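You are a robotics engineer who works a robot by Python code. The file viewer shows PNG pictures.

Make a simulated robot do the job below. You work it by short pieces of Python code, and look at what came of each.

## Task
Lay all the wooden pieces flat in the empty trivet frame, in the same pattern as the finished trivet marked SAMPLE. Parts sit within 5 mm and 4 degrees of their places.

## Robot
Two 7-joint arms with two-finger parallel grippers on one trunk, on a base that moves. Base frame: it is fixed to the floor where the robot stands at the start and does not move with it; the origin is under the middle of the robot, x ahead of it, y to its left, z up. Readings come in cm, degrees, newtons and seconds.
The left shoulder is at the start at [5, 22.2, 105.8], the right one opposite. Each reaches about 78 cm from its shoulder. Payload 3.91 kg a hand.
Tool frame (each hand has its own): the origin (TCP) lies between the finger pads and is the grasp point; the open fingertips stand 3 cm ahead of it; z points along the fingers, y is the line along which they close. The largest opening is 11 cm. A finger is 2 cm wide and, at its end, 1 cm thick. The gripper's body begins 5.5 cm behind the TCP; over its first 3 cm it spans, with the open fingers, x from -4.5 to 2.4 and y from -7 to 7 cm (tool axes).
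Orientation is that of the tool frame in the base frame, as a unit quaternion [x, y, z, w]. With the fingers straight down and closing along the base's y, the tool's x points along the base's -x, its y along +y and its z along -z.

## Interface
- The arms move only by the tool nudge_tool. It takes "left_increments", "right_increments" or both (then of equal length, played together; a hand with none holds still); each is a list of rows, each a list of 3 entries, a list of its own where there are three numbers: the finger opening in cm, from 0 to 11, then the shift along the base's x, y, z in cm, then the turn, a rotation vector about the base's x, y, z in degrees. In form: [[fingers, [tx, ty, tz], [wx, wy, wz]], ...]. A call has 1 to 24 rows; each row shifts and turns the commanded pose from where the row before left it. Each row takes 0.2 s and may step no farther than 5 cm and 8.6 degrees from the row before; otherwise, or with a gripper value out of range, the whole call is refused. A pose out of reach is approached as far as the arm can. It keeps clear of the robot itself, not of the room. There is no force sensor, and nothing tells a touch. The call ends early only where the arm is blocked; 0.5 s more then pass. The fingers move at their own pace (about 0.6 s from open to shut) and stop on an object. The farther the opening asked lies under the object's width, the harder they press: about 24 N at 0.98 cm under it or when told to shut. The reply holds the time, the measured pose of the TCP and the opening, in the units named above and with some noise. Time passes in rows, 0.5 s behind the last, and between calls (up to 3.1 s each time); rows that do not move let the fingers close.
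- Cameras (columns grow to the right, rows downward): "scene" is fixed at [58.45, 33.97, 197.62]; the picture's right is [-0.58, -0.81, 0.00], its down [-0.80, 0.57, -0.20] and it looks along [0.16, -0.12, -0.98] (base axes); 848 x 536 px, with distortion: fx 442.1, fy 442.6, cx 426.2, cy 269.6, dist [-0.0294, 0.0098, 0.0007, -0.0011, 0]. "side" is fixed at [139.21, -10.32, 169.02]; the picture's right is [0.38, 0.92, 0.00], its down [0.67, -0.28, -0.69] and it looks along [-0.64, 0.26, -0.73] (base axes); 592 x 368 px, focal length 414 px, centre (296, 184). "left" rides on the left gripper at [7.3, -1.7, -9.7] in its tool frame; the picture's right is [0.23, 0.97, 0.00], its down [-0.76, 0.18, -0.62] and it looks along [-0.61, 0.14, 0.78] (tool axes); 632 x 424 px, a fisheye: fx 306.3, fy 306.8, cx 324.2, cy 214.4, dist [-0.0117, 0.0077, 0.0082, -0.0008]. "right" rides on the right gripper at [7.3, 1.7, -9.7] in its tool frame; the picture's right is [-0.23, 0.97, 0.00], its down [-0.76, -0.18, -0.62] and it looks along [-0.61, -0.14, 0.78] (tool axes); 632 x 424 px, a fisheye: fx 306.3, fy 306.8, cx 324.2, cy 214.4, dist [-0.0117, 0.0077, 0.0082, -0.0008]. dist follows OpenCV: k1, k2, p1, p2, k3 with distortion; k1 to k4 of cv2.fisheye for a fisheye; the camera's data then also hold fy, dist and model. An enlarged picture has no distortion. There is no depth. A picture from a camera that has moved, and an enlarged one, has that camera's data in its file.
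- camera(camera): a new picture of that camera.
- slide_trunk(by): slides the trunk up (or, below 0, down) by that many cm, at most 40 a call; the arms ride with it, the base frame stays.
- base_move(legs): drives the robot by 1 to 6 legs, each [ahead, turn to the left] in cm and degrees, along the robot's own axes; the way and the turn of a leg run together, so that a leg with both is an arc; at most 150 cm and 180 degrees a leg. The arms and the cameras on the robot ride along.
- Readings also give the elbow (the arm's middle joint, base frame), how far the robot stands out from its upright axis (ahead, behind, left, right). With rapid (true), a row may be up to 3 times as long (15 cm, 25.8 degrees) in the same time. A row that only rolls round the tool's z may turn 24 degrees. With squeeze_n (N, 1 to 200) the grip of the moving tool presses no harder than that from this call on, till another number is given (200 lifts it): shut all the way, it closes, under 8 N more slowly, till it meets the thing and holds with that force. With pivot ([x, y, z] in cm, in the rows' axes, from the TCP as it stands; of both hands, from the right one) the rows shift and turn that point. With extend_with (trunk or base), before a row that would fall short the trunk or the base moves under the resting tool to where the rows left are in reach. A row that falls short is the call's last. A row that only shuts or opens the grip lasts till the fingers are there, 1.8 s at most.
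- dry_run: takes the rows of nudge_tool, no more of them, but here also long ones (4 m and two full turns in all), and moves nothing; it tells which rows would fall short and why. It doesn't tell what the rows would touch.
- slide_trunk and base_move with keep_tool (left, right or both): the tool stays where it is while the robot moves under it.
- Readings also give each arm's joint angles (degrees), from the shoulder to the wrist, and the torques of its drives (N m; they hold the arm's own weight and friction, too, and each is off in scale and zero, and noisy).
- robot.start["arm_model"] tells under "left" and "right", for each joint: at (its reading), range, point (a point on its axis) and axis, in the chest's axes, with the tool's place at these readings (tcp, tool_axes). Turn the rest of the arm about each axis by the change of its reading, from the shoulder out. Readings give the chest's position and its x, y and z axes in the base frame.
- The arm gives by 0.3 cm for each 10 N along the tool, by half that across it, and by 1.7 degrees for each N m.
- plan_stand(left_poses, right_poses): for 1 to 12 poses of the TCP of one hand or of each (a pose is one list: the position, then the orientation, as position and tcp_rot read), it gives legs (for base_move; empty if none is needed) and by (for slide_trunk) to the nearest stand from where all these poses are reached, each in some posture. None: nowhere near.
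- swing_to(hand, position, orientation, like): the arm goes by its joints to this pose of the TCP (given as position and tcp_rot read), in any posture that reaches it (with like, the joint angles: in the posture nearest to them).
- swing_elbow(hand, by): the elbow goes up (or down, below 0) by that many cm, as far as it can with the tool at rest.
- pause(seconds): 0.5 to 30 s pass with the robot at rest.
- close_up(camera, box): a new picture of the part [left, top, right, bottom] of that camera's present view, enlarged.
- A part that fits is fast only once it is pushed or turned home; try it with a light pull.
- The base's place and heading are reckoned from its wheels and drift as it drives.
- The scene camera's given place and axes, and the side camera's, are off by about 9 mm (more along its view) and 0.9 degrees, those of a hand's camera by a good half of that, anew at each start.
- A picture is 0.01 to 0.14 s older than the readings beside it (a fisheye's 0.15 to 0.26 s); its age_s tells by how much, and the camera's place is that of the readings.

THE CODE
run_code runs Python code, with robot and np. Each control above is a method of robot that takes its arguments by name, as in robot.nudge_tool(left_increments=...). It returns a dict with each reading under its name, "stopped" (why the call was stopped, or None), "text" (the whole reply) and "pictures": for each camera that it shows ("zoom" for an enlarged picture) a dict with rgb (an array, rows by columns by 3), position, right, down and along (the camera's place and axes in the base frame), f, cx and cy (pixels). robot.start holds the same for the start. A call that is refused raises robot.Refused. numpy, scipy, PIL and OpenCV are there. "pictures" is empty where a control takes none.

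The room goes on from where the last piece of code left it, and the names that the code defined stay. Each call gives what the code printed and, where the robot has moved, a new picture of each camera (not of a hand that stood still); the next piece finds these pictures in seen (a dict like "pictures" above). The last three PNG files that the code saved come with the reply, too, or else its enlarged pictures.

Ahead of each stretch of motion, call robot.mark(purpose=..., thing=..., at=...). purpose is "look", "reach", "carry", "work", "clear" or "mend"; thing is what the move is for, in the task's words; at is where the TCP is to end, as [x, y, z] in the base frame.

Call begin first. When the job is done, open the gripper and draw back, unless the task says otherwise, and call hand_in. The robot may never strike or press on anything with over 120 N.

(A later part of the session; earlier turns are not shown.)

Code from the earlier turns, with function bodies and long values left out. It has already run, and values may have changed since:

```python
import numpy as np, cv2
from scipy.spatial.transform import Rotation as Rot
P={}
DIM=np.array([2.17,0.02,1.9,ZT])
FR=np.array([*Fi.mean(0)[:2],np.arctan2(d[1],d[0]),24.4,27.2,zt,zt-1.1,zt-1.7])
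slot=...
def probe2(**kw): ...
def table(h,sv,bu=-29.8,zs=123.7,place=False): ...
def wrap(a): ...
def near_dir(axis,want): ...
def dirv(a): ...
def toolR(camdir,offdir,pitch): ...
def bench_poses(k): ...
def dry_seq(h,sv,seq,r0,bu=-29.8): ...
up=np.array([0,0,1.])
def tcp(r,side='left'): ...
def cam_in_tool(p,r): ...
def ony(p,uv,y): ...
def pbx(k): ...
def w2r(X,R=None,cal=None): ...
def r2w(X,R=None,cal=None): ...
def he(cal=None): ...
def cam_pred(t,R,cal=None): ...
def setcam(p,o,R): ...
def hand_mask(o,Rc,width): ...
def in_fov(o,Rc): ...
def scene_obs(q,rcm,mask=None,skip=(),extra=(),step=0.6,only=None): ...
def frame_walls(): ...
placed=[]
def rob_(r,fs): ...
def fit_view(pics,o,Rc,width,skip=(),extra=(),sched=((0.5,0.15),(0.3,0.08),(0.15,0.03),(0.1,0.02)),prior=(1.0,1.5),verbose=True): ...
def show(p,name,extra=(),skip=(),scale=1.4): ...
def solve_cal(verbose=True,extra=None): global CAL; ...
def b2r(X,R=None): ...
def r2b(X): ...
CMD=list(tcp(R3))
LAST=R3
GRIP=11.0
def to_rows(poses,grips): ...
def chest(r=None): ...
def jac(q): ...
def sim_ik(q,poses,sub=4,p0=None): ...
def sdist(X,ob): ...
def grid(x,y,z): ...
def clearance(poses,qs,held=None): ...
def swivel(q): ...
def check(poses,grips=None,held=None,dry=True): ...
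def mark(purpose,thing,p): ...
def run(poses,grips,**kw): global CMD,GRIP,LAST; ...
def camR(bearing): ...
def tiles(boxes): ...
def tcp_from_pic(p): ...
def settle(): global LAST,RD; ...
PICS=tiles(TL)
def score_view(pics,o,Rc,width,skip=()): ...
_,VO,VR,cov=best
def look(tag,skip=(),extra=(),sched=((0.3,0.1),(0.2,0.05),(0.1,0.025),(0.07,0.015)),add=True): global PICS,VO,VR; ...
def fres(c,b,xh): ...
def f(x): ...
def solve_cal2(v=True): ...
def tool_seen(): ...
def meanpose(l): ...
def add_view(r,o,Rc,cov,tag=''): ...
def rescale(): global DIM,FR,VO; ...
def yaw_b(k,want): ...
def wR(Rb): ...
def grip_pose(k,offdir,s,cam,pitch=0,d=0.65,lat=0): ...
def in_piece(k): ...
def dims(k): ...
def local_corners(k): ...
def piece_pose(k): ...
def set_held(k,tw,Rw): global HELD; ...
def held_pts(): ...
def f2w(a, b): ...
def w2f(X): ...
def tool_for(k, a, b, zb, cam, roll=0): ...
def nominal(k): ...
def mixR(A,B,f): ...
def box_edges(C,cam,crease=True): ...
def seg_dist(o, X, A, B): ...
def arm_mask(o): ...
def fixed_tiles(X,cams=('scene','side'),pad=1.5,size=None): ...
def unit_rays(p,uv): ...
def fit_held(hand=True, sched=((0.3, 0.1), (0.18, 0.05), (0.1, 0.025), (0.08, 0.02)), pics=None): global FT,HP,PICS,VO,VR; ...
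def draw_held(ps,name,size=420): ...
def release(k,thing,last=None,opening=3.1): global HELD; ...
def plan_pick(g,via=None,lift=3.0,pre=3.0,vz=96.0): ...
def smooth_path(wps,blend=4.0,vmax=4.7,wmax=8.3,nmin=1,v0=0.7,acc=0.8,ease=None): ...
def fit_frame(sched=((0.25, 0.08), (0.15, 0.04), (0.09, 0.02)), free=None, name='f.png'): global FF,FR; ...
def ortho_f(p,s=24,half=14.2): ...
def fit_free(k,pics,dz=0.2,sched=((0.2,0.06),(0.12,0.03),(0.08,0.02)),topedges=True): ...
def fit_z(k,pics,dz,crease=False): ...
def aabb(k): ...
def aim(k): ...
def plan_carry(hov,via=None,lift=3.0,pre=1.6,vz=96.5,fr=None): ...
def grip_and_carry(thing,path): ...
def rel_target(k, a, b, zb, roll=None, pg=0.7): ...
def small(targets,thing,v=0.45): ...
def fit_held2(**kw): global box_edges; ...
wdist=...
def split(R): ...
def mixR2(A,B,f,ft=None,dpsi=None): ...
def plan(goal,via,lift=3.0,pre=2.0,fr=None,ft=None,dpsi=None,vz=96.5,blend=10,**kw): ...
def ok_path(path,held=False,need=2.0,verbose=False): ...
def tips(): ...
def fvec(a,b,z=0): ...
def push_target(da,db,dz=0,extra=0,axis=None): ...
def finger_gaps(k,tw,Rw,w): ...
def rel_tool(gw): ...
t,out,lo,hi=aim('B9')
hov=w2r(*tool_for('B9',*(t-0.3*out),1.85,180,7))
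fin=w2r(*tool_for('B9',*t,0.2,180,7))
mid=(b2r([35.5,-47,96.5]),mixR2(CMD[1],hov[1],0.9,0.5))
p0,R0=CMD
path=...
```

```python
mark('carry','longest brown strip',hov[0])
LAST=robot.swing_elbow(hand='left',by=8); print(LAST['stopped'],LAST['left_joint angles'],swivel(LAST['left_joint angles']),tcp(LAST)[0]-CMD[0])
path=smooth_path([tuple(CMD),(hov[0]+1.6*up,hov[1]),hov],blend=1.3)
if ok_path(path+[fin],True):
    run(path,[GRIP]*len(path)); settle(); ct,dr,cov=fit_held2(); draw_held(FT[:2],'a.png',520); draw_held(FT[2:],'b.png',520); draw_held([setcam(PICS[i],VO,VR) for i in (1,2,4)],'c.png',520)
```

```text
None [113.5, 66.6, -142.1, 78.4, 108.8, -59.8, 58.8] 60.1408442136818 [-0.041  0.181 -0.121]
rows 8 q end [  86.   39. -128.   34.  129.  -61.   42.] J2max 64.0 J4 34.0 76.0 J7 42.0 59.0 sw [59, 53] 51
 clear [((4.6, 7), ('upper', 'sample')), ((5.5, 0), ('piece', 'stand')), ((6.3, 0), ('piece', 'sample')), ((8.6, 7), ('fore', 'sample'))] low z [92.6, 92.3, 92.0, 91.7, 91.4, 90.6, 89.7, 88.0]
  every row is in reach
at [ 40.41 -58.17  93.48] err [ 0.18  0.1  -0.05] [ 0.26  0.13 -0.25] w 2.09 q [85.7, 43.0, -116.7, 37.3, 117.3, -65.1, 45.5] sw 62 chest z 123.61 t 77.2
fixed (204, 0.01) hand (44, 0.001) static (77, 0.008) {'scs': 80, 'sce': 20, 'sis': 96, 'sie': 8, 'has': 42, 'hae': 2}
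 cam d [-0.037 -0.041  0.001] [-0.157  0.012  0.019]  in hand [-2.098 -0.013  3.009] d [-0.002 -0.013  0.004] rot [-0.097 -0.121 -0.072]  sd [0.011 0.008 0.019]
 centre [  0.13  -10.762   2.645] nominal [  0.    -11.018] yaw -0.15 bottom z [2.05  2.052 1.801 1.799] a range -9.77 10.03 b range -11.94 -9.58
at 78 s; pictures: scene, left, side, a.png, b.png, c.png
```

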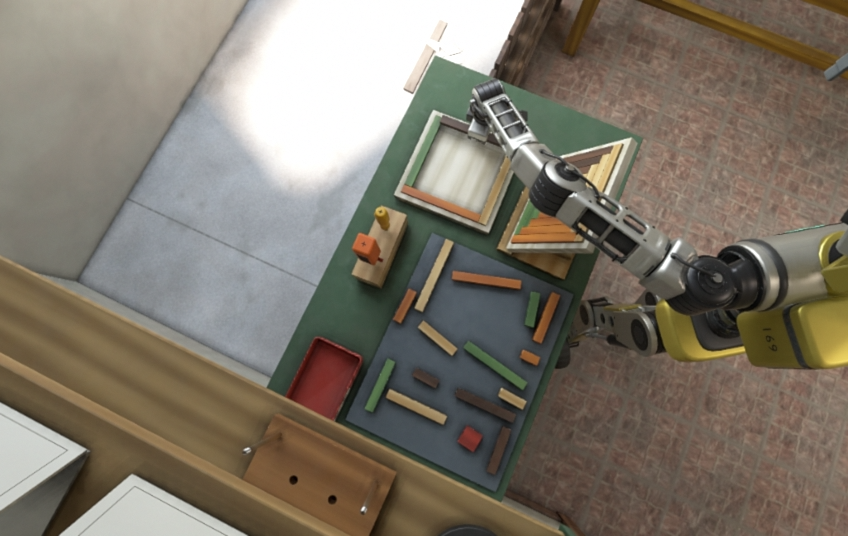

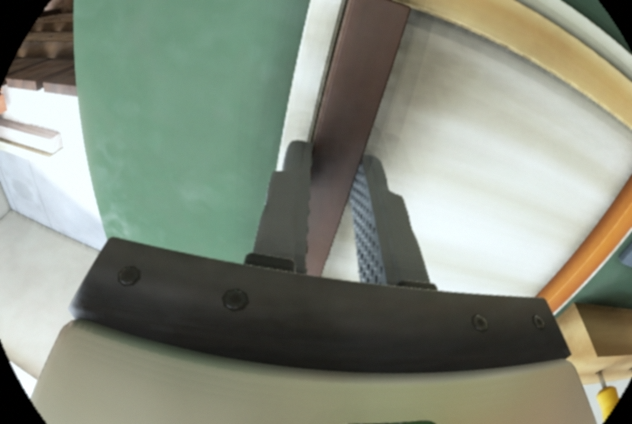

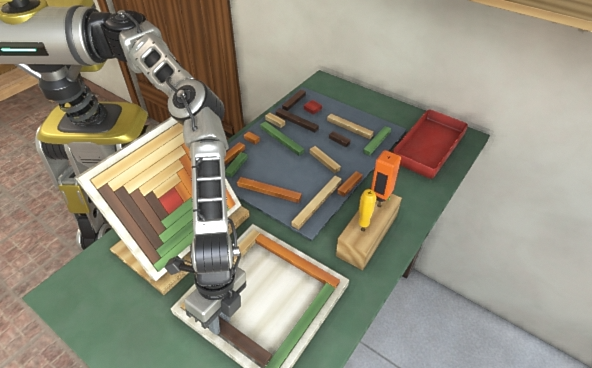

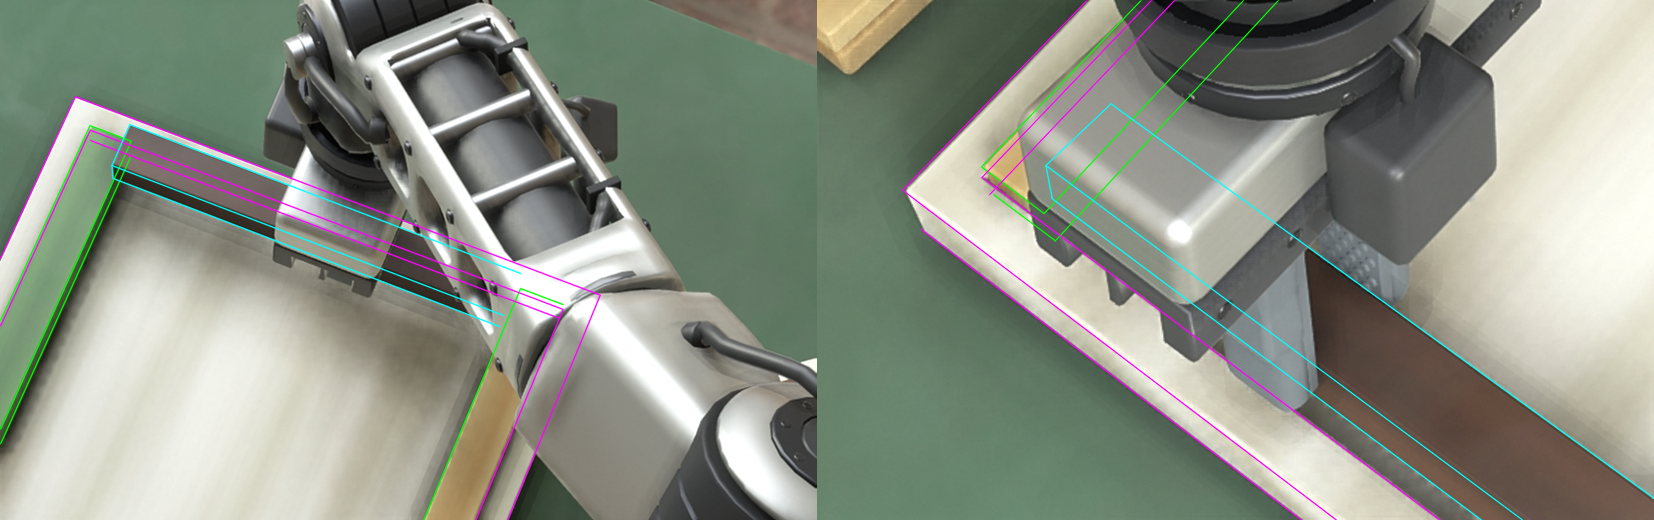

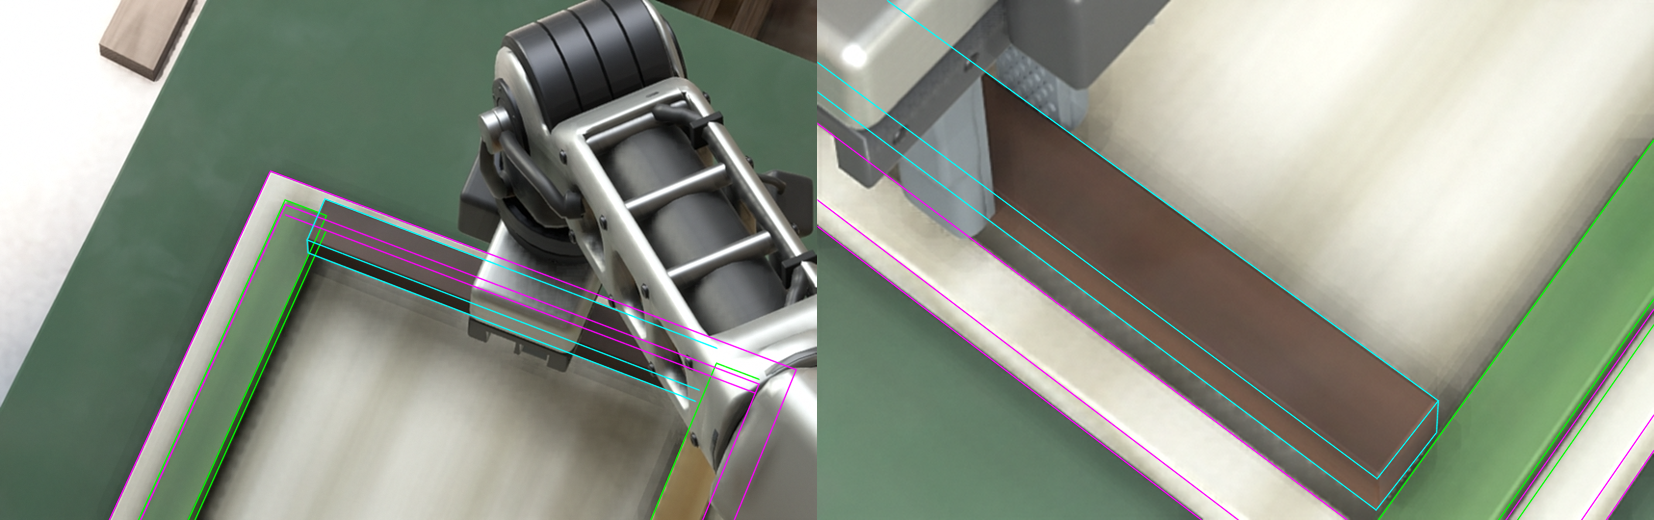

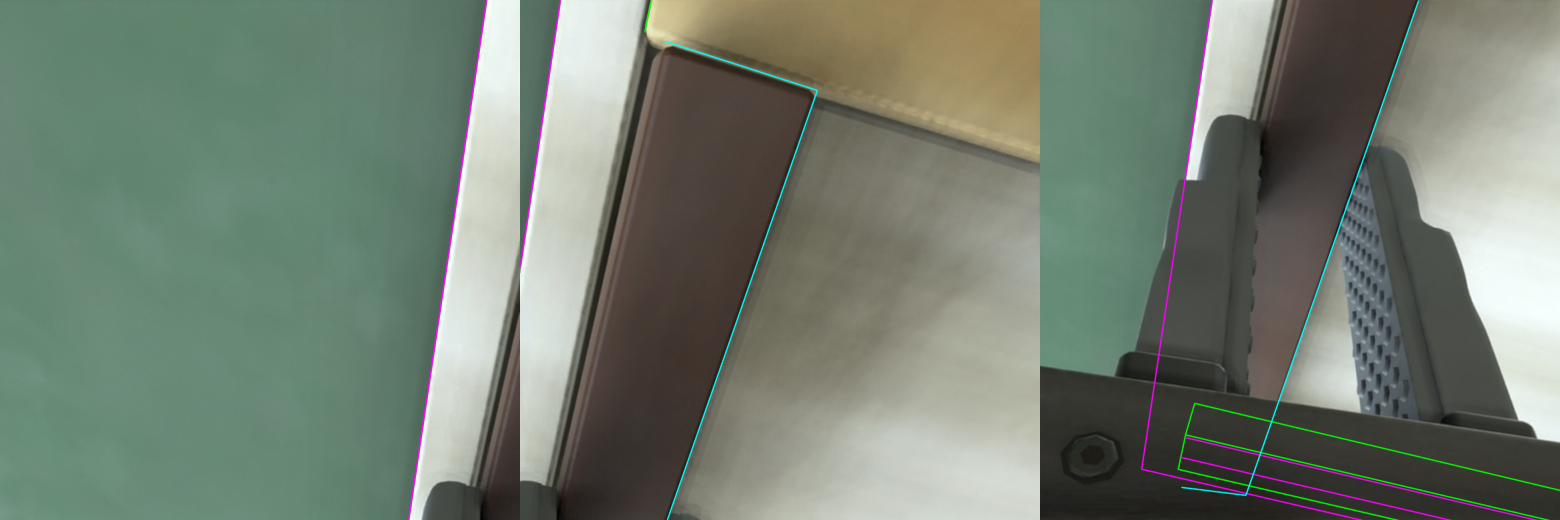

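```python
def pitched(k,tg,a,b,zb,deg,refsign):
    # lower the end on the refsign side (frame axis along the piece) by turning about the piece's centre
    ax=fvec(0,1) if slot[k][2]=='v' else fvec(1,0); dR=Rot.from_rotvec(np.cross(up,ax*refsign)*np.radians(deg))
    c=w2r(np.r_[f2w(a,b),FR[6]+zb+DIM[2]/2]); return c+dR.apply(tg[0]-c),dR*tg[1]
def insert(k,thing,zf,push=0.1,dip=True,ref=None,gap=0.2):
    t,out,lo,hi=aim(k); ia=1 if slot[k][2]=='v' else 0; L=dims(k)[0]; now=w2f(HP[0])[0,:2]; room=hi[ia]-lo[ia]
    sg=ref if ref is not None else (1 if now[ia]<t[ia] else -1); edge=hi[ia] if sg>0 else lo[ia]
    def T(along,g,zb,deg=0):
        p=t-g*out; p[ia]=along; tg=rel_target(k,p[0],p[1],zb,pg=0.6)
        return pitched(k,tg,p[0],p[1],zb,deg,sg) if deg else tg
    if dip:
        deg=min(4,np.degrees(0.55/L)); dz=np.radians(deg)*L/2; start=edge-sg*max(0.17,sg*(edge-now[ia]))
        tg=[T(start,gap,1.42+dz,deg),T(start,gap,1.68-dz,deg),T(edge+sg*0.03,gap,1.66-dz,deg),T(edge-sg*0.02,gap,zf+0.15),T(edge-sg*min(0.06,room/2),-push,zf)]
    else:
        tg=[T(t[ia]+np.clip(t[ia]-now[ia],-0.04,0.04),gap,1.62),T(t[ia],gap,zf+0.15),T(t[ia],-push,zf)]
    return small(tg,thing,0.5)
HELD['c']=ct.copy()
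insert('B9','longest brown strip',0.14); ct,dr,cov=fit_held2(); draw_held(FT[2:],'b.png',520); draw_held([setcam(PICS[i],VO,VR) for i in (1,2,4)],'c.png',520)
```

```text
B9 nominal [  0.    -11.018] room a -0.068 0.121 b -11.084 8.887 aim [  0.027 -11.084]
at [ 40.06 -58.4   91.95] err [-0.07  0.09  0.08] [ 0.26  0.14 -0.18] w 2.09 q [83.2, 41.7, -115.6, 35.2, 117.6, -63.9, 44.9] sw 62 chest z 123.61 t 79.4
fixed (154, 0.004) hand (40, 0.012) static (57, 0.009) {'scs': 83, 'sce': 20, 'sis': 51, 'has': 38, 'hae': 2}
 cam d [ 0.077  0.028 -0.071] [-0.119 -0.121 -0.026]  in hand [-2.091 -0.001  3.05 ] d [0.007 0.012 0.041] rot [-0.014 -0.025 -0.048]  sd [0.011 0.009 0.019]
 centre [ -0.058 -10.964   1.026] nominal [  0.    -11.018] yaw -0.01 bottom z [0.422 0.447 0.19  0.165] a range -9.95 9.84 b range -12.12 -9.81
at 80 s; pictures: scene, left, side, b.png, c.png
```

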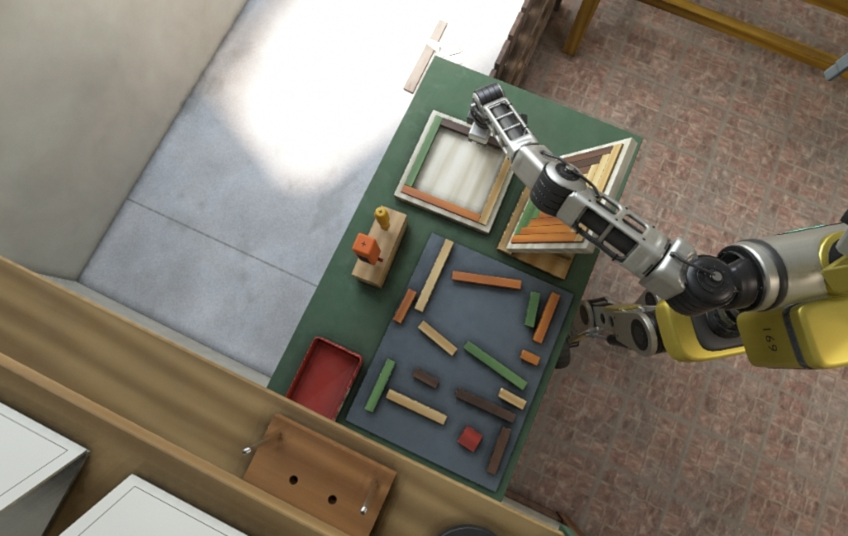

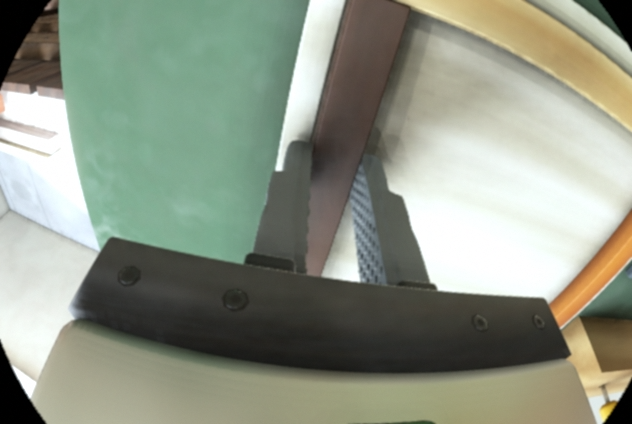

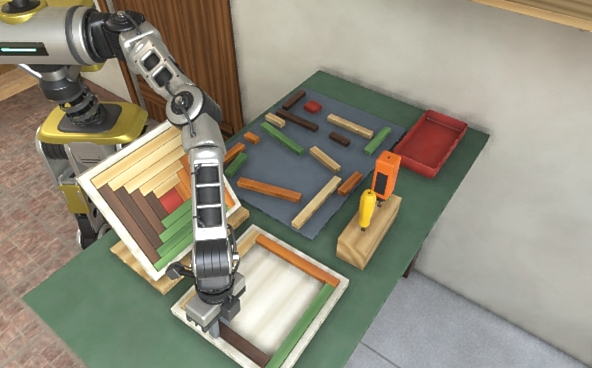

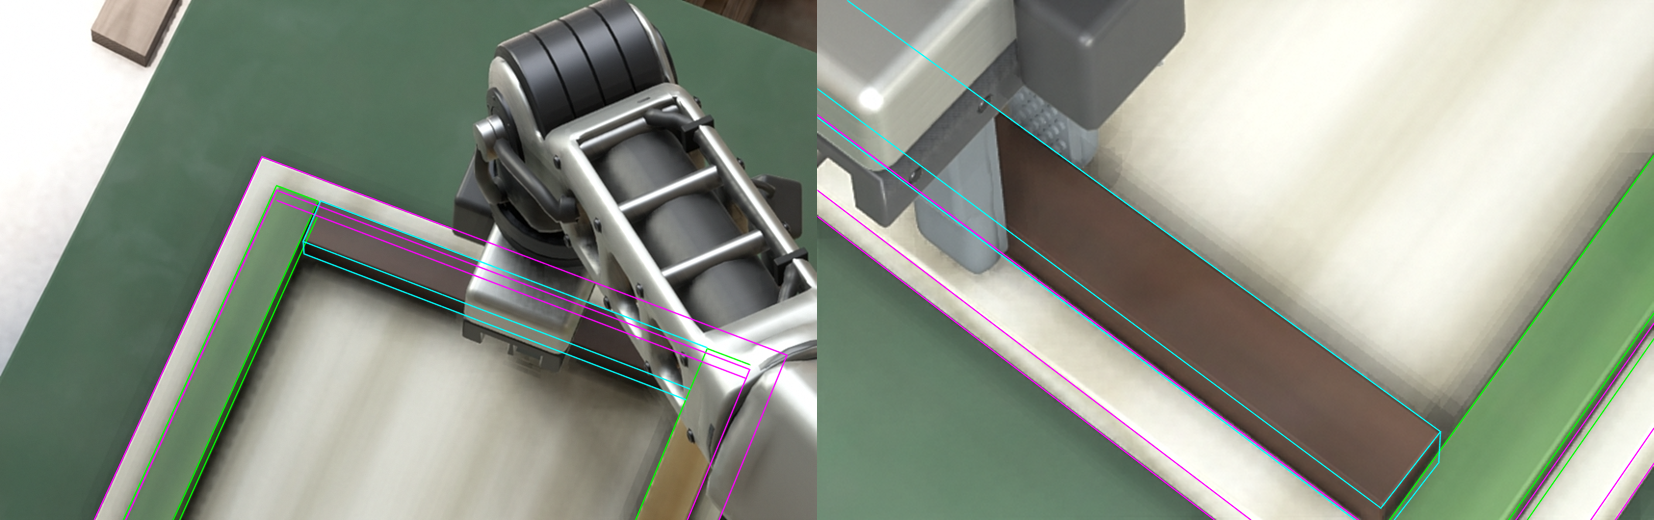

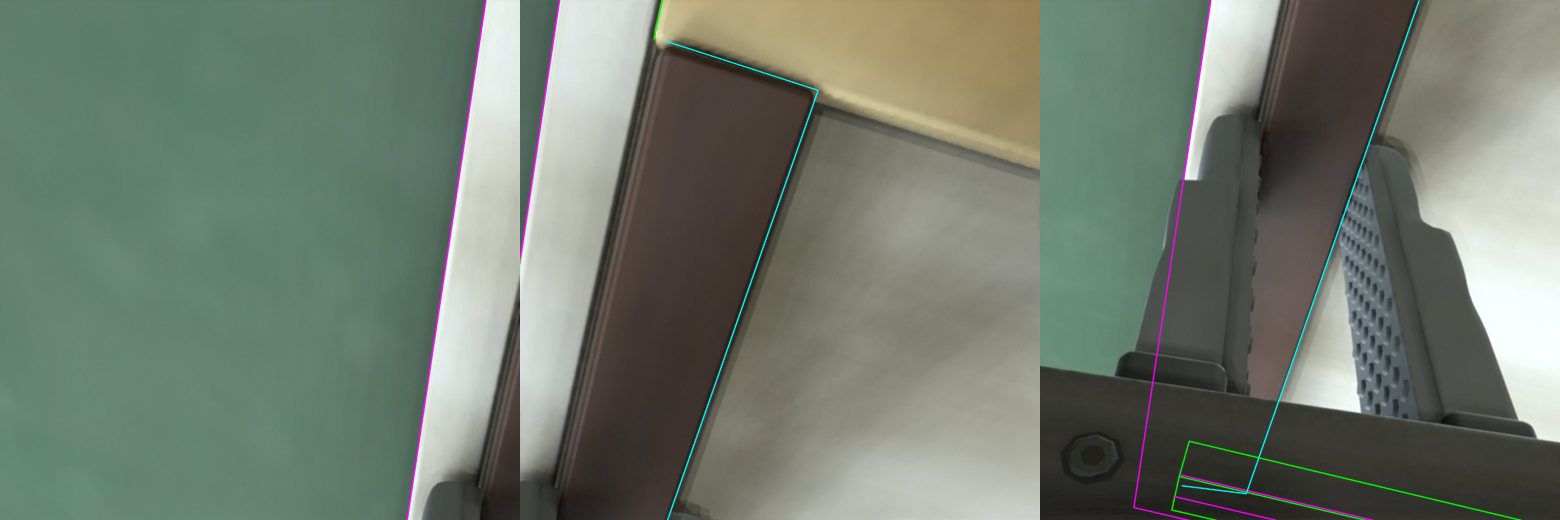

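```python
def let_go(k,thing,last=None,opening=3.2):
    t,out,lo,hi=aim(k); now=w2f(HP[0])[0,:2]; ia=1 if slot[k][2]=='v' else 0; p=t-0.02*out; p[ia]=now[ia]
    release(k,thing,last,opening); P[k][:2]=f2w(*p)
def go_pick(k,thing,gw,via,opening=3.2,hover=0,**kw):
    g=w2r(*gw); g=(g[0]+hover*up,g[1]); print('finger gaps',finger_gaps(k,*gw,opening),'wrist',wdist(g).round(1))
    path=plan(g,via,**{'pre':3.0 if not hover else 1.5,**kw})
    if not ok_path(path): print('NOT MOVED'); return False
    mark('reach',thing,g[0]); gs=[opening]*len(path)
    if abs(GRIP-opening)>0.01: gs[:3]=[GRIP]*3
    run(path,gs); settle(); look(k+' at',skip=tuple(placed[-1:])); solve_cal2(1); in_piece(k); print(finger_gaps(k,*tool_seen(),LAST['left_width'])); fit_frame(free=placed[-3:]); return True
let_go('B9','longest brown strip')
go_pick('C9','second cream strip',grip_pose('C9',90,1.5,1,d=0.58),[(37,-40,96.5)])
```

```text
B9 nominal [  0.    -11.018] room a -0.068 0.121 b -11.084 8.887 aim [  0.027 -11.084]
at [ 40.01 -58.42  91.93] err [-0.1   0.04  0.06] [ 0.26  0.14 -0.18] w 3.15 q [83.2, 41.7, -115.6, 35.3, 117.6, -63.9, 44.9] sw 62 chest z 123.61 t 80.6
finger gaps [((3.47, 'O4'), 0.5), ((2.31, 'O8'), 0.5)] wrist 49.0
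rows 16 q end [ 102.  106. -125.   75.   93.  -66.  -65.] J2max 107.0 J4 37.0 81.0 J7 -65.0 46.0 sw [62, 68, 75, 78] 72
 clear [((4.5, 0), ('upper', 'sample')), ((4.5, 15), ('hand', 'orange')), ((5.3, 10), ('hand', 'yellow')), ((5.6, 15), ('hand', 'block'))] low z [89.8, 91.6, 91.9, 92.3, 92.6, 92.8, 92.9, 92.8, 92.6, 92.3, 92.0, 91.7, 91.5, 91.0, 89.3, 88.2]
  every row is in reach
at [ 36.16 -16.97  91.35] err [-0.14  0.13  0.09] [ 0.14 -0.21 -0.15] w 3.15 q [101.9, 106.0, -125.1, 75.0, 92.9, -66.0, -65.6] sw 72 chest z 123.71 t 84.2
view n 109 med 0.0028 inl 0.95 d [-0.139  0.095 -0.074] [ 0.167 -0.343 -0.136] sd [0.084 0.098 0.045 0.378 0.389 0.167]
cal t [ 0.659 -0.401 -0.474] psi -0.136 s -0.0021 he [-0.437 -0.391  0.38 ] [-0.412 -0.459 -0.044]
   C9 at [ 0.016 -0.024 -0.157  0.022 -0.131  0.02 ]
C9 tip along/lat/z [ 1.641  0.006 -0.637] yaw -0.14 tilt [-0.034 -0.38 ]
[((3.34, 'O4'), 0.47), ((2.4, 'O8'), 0.48)]
frame moved [-0.003  0.002] -0.01
   O10 off [-0.005  0.039] yaw 0.09
   G10 off [ 0.08  -0.032] yaw 0.02
   B9 off [-0.05  0.07] yaw 0.02
at 85 s; pictures: scene, left, side, f.png
```

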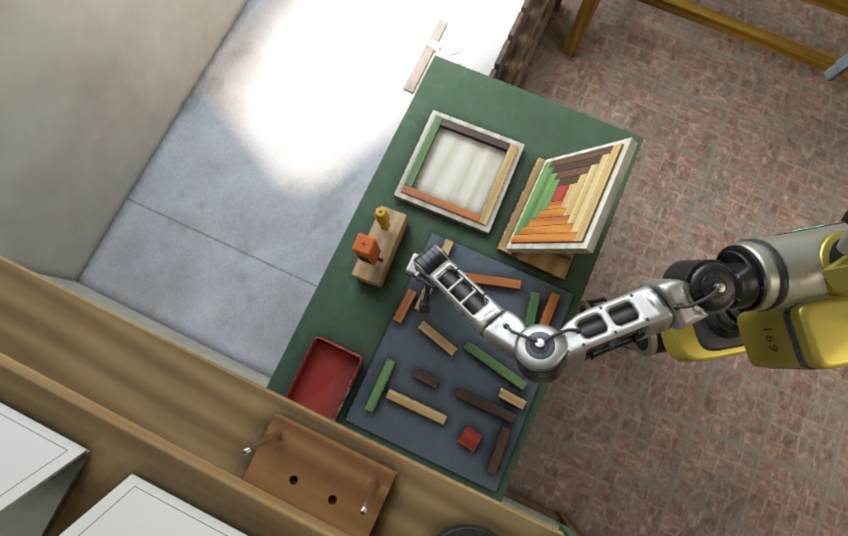

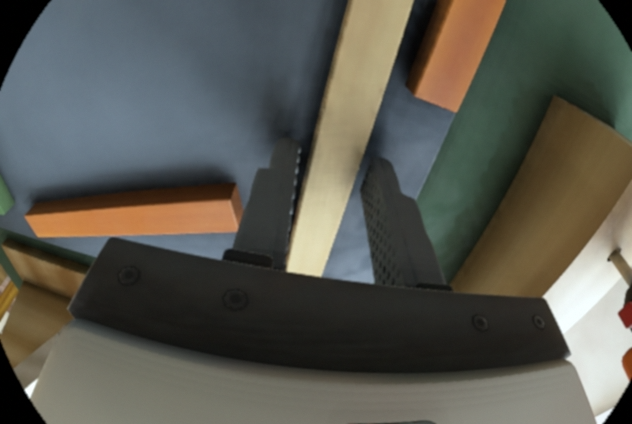

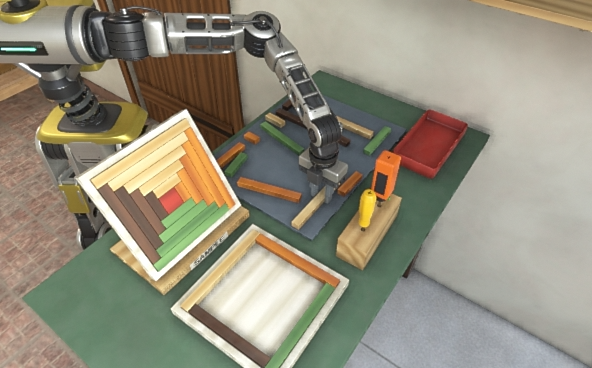

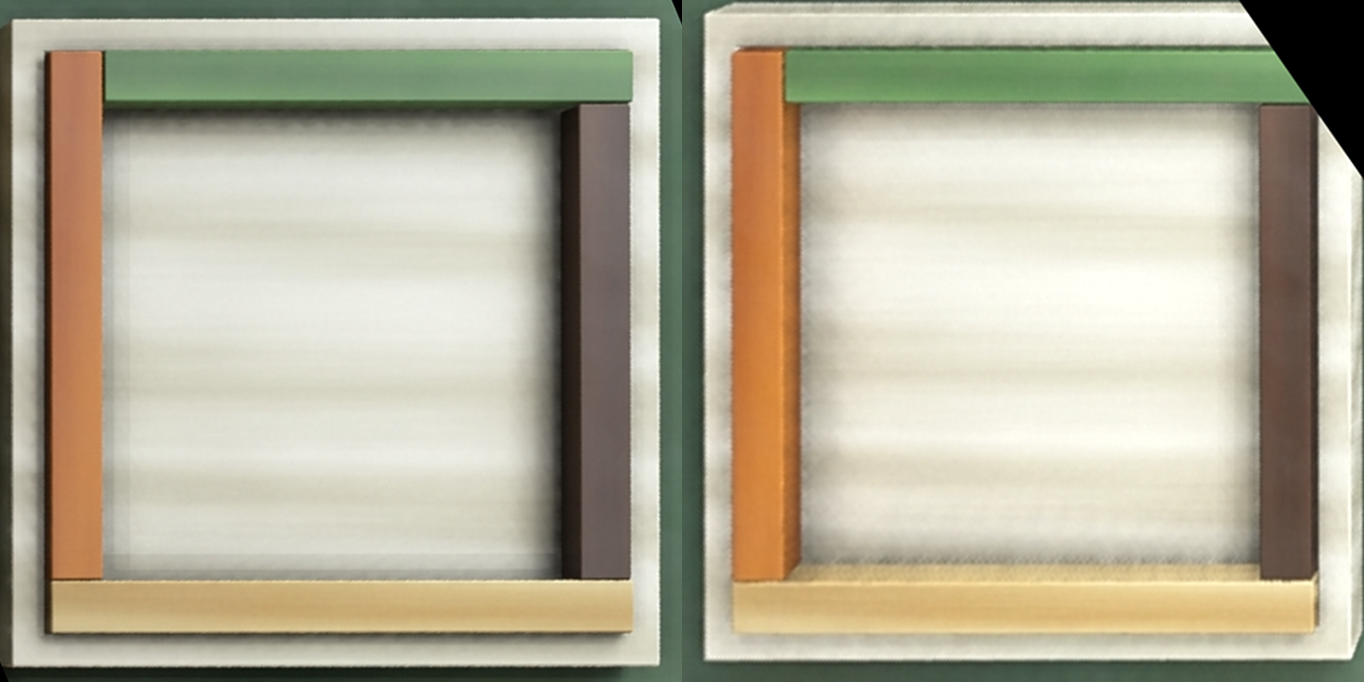

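```python
def carry(k,thing,via,cam,roll=0,zh=1.95,**kw):
    global ct
    set_held(k,*tool_seen()); t,out,lo,hi=aim(k); hov=w2r(*tool_for(k,*(t-0.3*out),zh,cam,roll)); fin=w2r(*tool_for(k,*t,0.3,cam,roll)); print('held',HELD['c'],'wrist',wdist(hov).round(1),wdist(fin).round(1))
    path=plan(hov,via,**{'pre':1.6,**kw})
    if not ok_path(path+[fin],True): print('NOT MOVED'); return False
    grip_and_carry(thing,path); measure(); return True
def measure(pic=True):
    global ct
    ct,dr,cov=fit_held2(); HELD['c']=ct.copy()
    if pic: draw_held(FT[:2] ,'a.png',460); draw_held(FT[2:]+[setcam(PICS[i],VO,VR) for i in ((2,) if len(FT)>2 else (1,2,4))],'b.png',430)
carry('C9','second cream strip',[(35,-33,96)],90)
```

```text
C9 nominal [-8.814  0.   ] room a -8.877 8.936 b 0.027 0.068 aim [-8.877  0.047]
held [-1.641  0.     3.089] wrist 46.7 46.9
rows 12 q end [  94.   70. -121.   82.   96.  -63.  -23.] J2max 108.0 J4 76.0 88.0 J7 -65.0 -23.0 sw [75, 78, 71] 67
 clear [((4.5, 0), ('hand', 'orange')), ((5.7, 11), ('hand', 'stand')), ((6.0, 0), ('wrist', 'orange')), ((6.5, 0), ('hand', 'block'))] low z [88.6, 90.5, 90.9, 91.4, 91.8, 91.9, 91.8, 91.6, 91.5, 90.8, 89.8, 88.1]
  every row is in reach
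at [ 36.16 -16.98  91.34] err [-0.14  0.13  0.09] [ 0.14 -0.21 -0.15] w 2.07 q [101.9, 106.0, -125.1, 75.1, 92.9, -66.0, -65.5] sw 72 chest z 123.7 t 85.2
at [ 33.11 -46.22  93.54] err [-0.25  0.02 -0.07] [-0.07  0.07 -0.3 ] w 2.07 q [95.7, 71.1, -120.3, 82.7, 95.4, -65.7, -23.9] sw 69 chest z 123.72 t 87.9
fixed (121, 0.011) hand (45, 0.027) static (176, 0.012) {'scs': 10, 'sce': 10, 'sis': 89, 'sie': 12, 'has': 45}
 cam d [0.055 0.09  0.04 ] [ 0.004  0.142 -0.153]  in hand [-1.679 -0.042  3.219] d [-0.038 -0.042  0.13 ] rot [ 0.401  0.549 -0.024]  sd [0.017 0.012 0.028]
 centre [-8.798  0.238  2.529] nominal [-8.814  0.   ] yaw -0.43 bottom z [1.92  1.711 1.688 1.897] a range -9.96 -7.64 b range -9.67 10.15
at 88 s; pictures: scene, left, side, a.png, b.png
```

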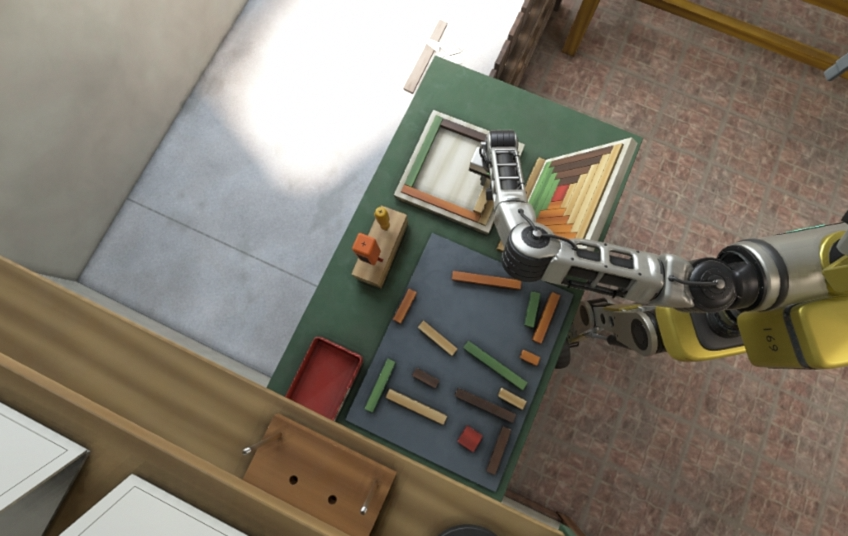

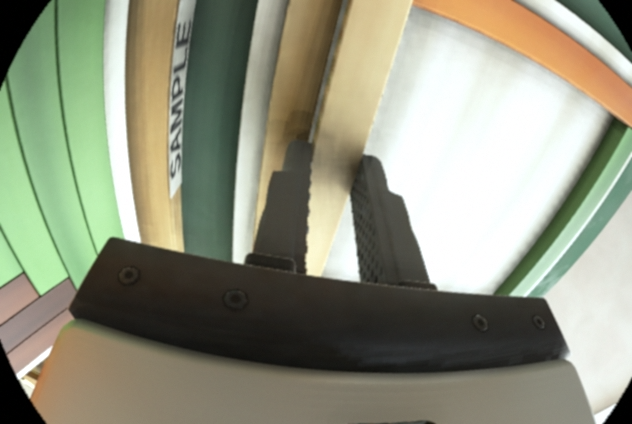

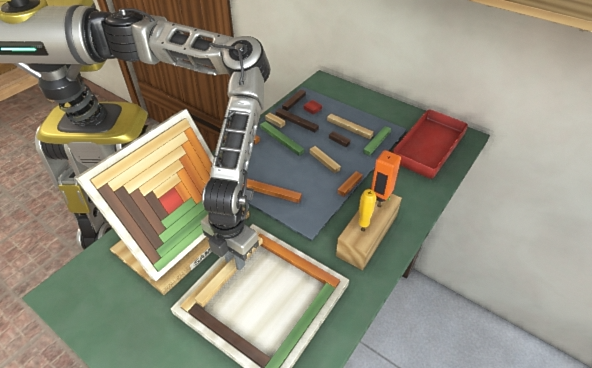

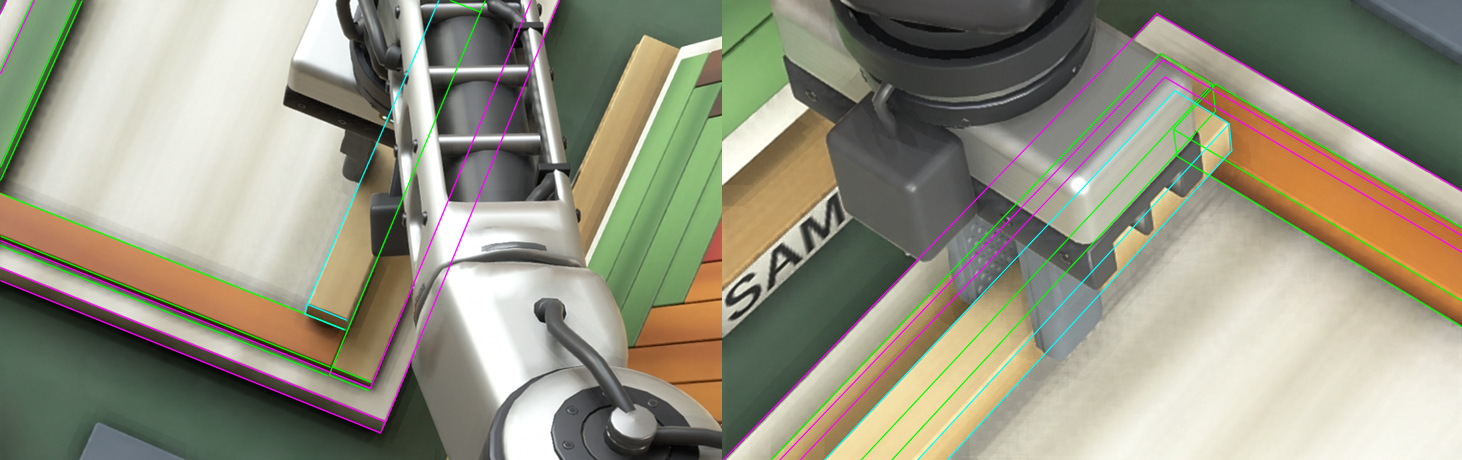

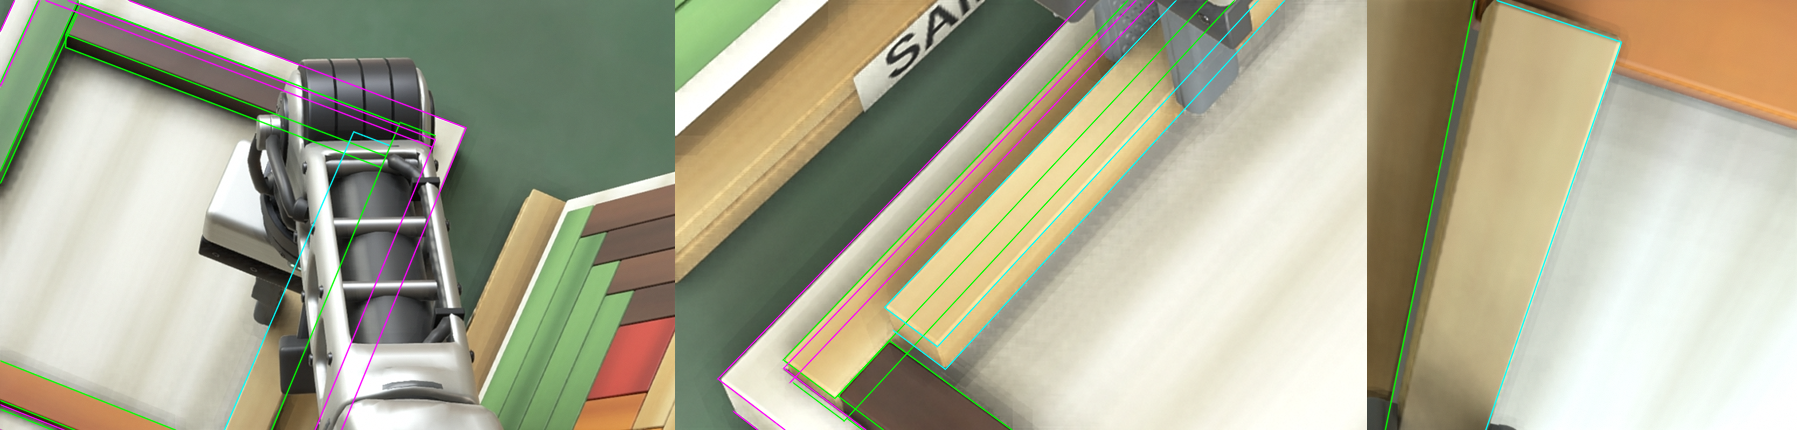

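```python
def insert(k,thing,zf=None,push=0.12,dip=True,ref=None,gap=0.22,extra=0.03,deg=None):
    t,out,lo,hi=aim(k); ia=1 if slot[k][2]=='v' else 0; L=dims(k)[0]; now=w2f(HP[0])[0,:2]; room=max(hi[ia]-lo[ia]+extra,0.1)
    if zf is None: zf=1.62-(HELD['c'][2]+DIM[2]/2-3)
    sg=ref if ref is not None else (1 if now[ia]<t[ia] else -1); edge=hi[ia] if sg>0 else lo[ia]
    def T(along,g,zb,deg=0):
        p=t-g*out; p[ia]=along; tg=rel_target(k,p[0],p[1],zb,pg=0.8)
        return pitched(k,tg,p[0],p[1],zb,deg,sg) if deg else tg
    if dip:
        deg=deg or min(4,np.degrees(0.6/L)); dz=np.radians(deg)*L/2; start=edge-sg*max(0.2,sg*(edge-now[ia])); e2=edge+sg*extra
        tg=[T(start,gap,1.62+dz,deg),T(start,gap,1.7-dz,deg),T(e2,gap,1.68-dz,deg),T(e2-sg*0.03,gap,max(zf+0.1,0.9)),T(e2-sg*min(0.08,room/2),gap*0.5,zf),T(e2-sg*min(0.08,room/2),-push,zf)]
    else:
        tg=[T(t[ia]+np.clip(t[ia]-now[ia],-0.04,0.04),gap,1.65),T(t[ia],gap,zf+0.1),T(t[ia],-push,zf)]
    print('zf',round(zf,2),'ref',sg)
    ok=small(tg,thing,0.55); measure(); return ok
insert('C9','second cream strip',ref=-1,extra=0.13)
```

```text
C9 nominal [-8.814  0.   ] room a -8.877 8.936 b 0.027 0.068 aim [-8.877  0.047]
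zf 0.68 ref -1
at [ 33.29 -46.42  92.55] err [0.05 0.25 0.08] [ 0.33  0.07 -0.06] w 2.07 q [93.7, 70.1, -120.1, 81.6, 95.5, -63.7, -23.4] sw 68 chest z 123.73 t 89.8
fixed (104, 0.014) hand (48, 0.027) static (144, 0.013) {'scs': 10, 'sce': 2, 'sis': 87, 'sie': 5, 'has': 48}
 cam d [ 0.018  0.019 -0.039] [-0.07   0.164 -0.177]  in hand [-1.733 -0.038  3.244] d [-0.055  0.004  0.025] rot [0.352 0.773 0.027]  sd [0.023 0.026 0.038]
 centre [-8.68  -0.083  1.433] nominal [-8.814  0.   ] yaw 0.16 bottom z [0.825 0.606 0.59  0.81 ] a range -9.79 -7.57 b range -9.99 9.82
at 90 s; pictures: scene, left, side, a.png, b.png
```

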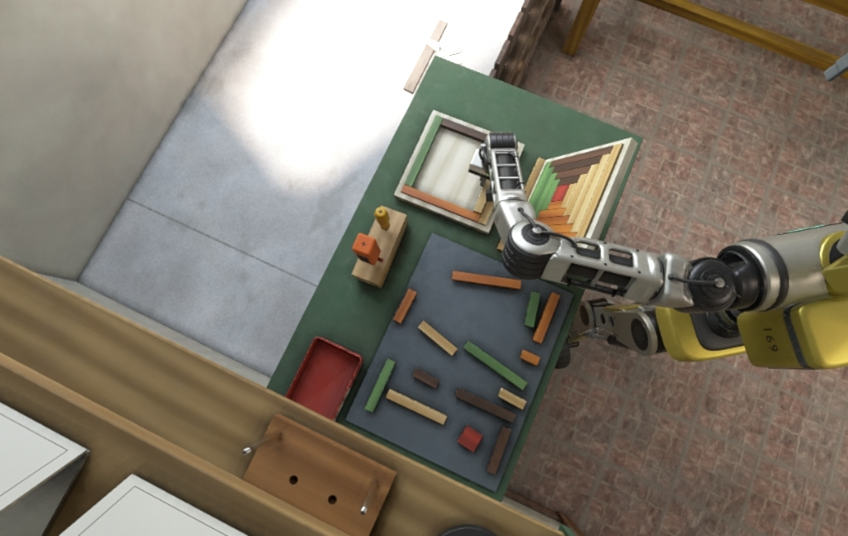

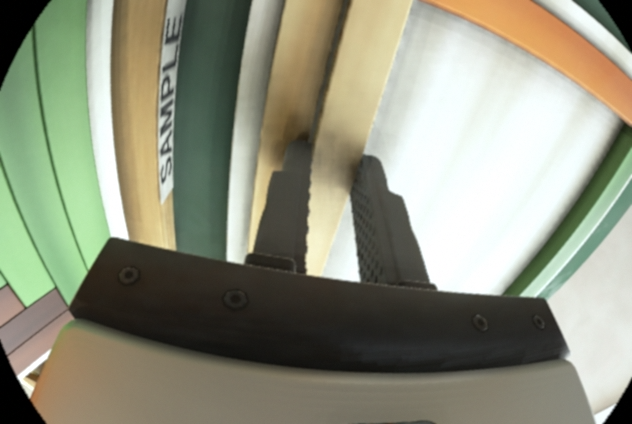

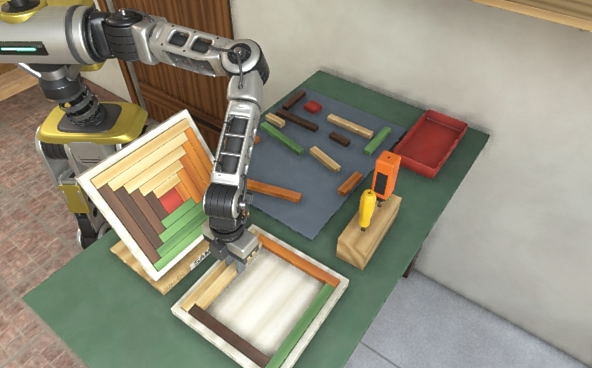

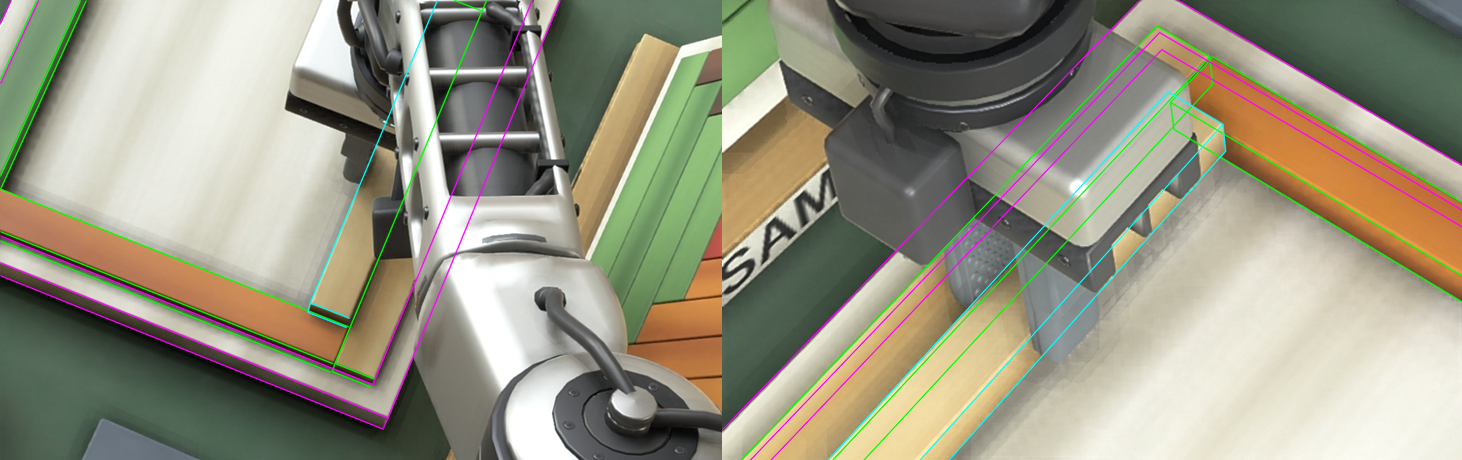

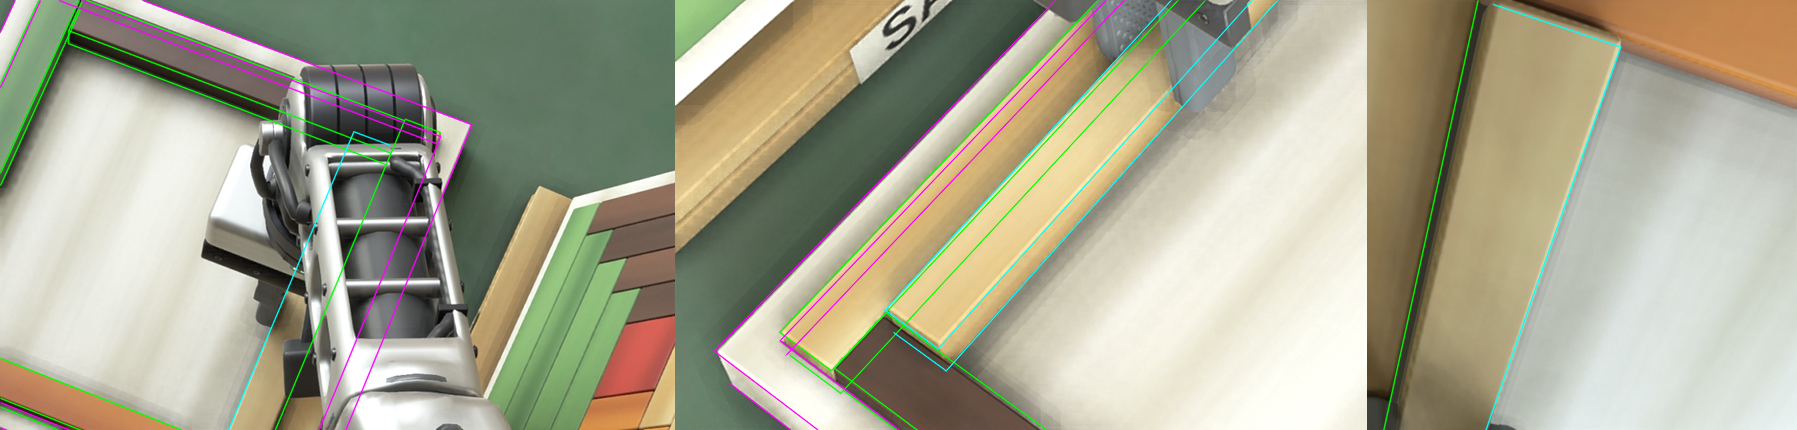

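```python
def finish(k,thing,over=0.08,opening=3.2):
    t,out,lo,hi=aim(k); now=w2f(HP[0])[0]; gapn=(t-now[:2])@out; ia=1 if slot[k][2]=='v' else 0; last=None
    if gapn>0.03:
        p=now[:2]+(gapn+over)*out; last=rel_target(k,p[0],p[1],now[2]-DIM[2]/2,pg=0)
    print('gap',round(gapn,3)); let_go(k,thing,last,opening)
finish('C9','second cream strip')
go_pick('O8','second orange strip',grip_pose('O8',180,1.0,1,d=0.62),[(31,-31,96)],fr=[0.5])
```

```text
C9 nominal [-8.814  0.   ] room a -8.877 8.936 b 0.027 0.068 aim [-8.877  0.047]
gap 0.197
C9 nominal [-8.814  0.   ] room a -8.877 8.936 b 0.027 0.068 aim [-8.877  0.047]
at [ 32.89 -46.49  92.53] err [-0.03  0.13  0.06] [ 0.48 -0.14 -0.15] w 2.07 q [93.9, 70.4, -120.1, 82.5, 94.9, -63.7, -22.9] sw 68 chest z 123.72 t 90.7
at [ 32.67 -46.51  92.41] err [-0.21  0.01 -0.06] [ 0.43  0.02 -0.31] w 3.19 q [93.8, 70.3, -120.1, 82.9, 94.9, -63.6, -22.6] sw 68 chest z 123.73 t 91.3
finger gaps [((9, ''), 0.5), ((9, ''), 0.5)] wrist 35.1
rows 18 q end [ 100.  122. -123.  114.   74.  -70.   68.] J2max 123.0 J4 84.0 116.0 J7 -22.0 68.0 sw [69, 76, 81, 83, 81] 79
 clear [((2.3, 17), ('hand', 'sample')), ((4.0, 11), ('hand', 'stand')), ((6.0, 17), ('hand', 'brace')), ((6.2, 17), ('wrist', 'sample'))] low z [90.7, 92.4, 92.5, 92.6, 92.7, 92.8, 92.8, 92.8, 92.7, 92.5, 92.3, 92.1, 91.8, 91.6, 91.4, 90.8, 89.2, 88.2]
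  every row is in reach
at [ 22.59 -23.12  91.23] err [-0.11  0.15  0.01] [-0.18  0.42 -0.17] w 3.17 q [101.3, 122.3, -124.0, 113.8, 74.2, -70.7, 67.0] sw 80 chest z 123.76 t 95.4
view n 186 med 0.014 inl 0.78 d [-0.082  0.08  -0.027] [-0.051  0.205 -0.2  ] sd [0.023 0.018 0.014 0.073 0.074 0.028]
cal t [ 0.647 -0.387 -0.46 ] psi -0.135 s -0.0024 he [-0.433 -0.39   0.379] [-0.407 -0.472 -0.04 ]
   O8 at [-0.022 -0.095 -0.075  0.126 -0.203 -0.027]
O8 tip along/lat/z [ 1.025 -0.116 -0.669] yaw -0.2 tilt [ 0.19 -0.12]
[((9, ''), 0.6), ((9, ''), 0.37)]
frame moved [0.    0.001] -0.01
   G10 off [ 0.091 -0.031] yaw 0.05
   B9 off [ 0.016 -0.047] yaw -0.03
   C9 off [ 0.05  -0.038] yaw -0.08
at 96 s; pictures: scene, left, side, f.png
```

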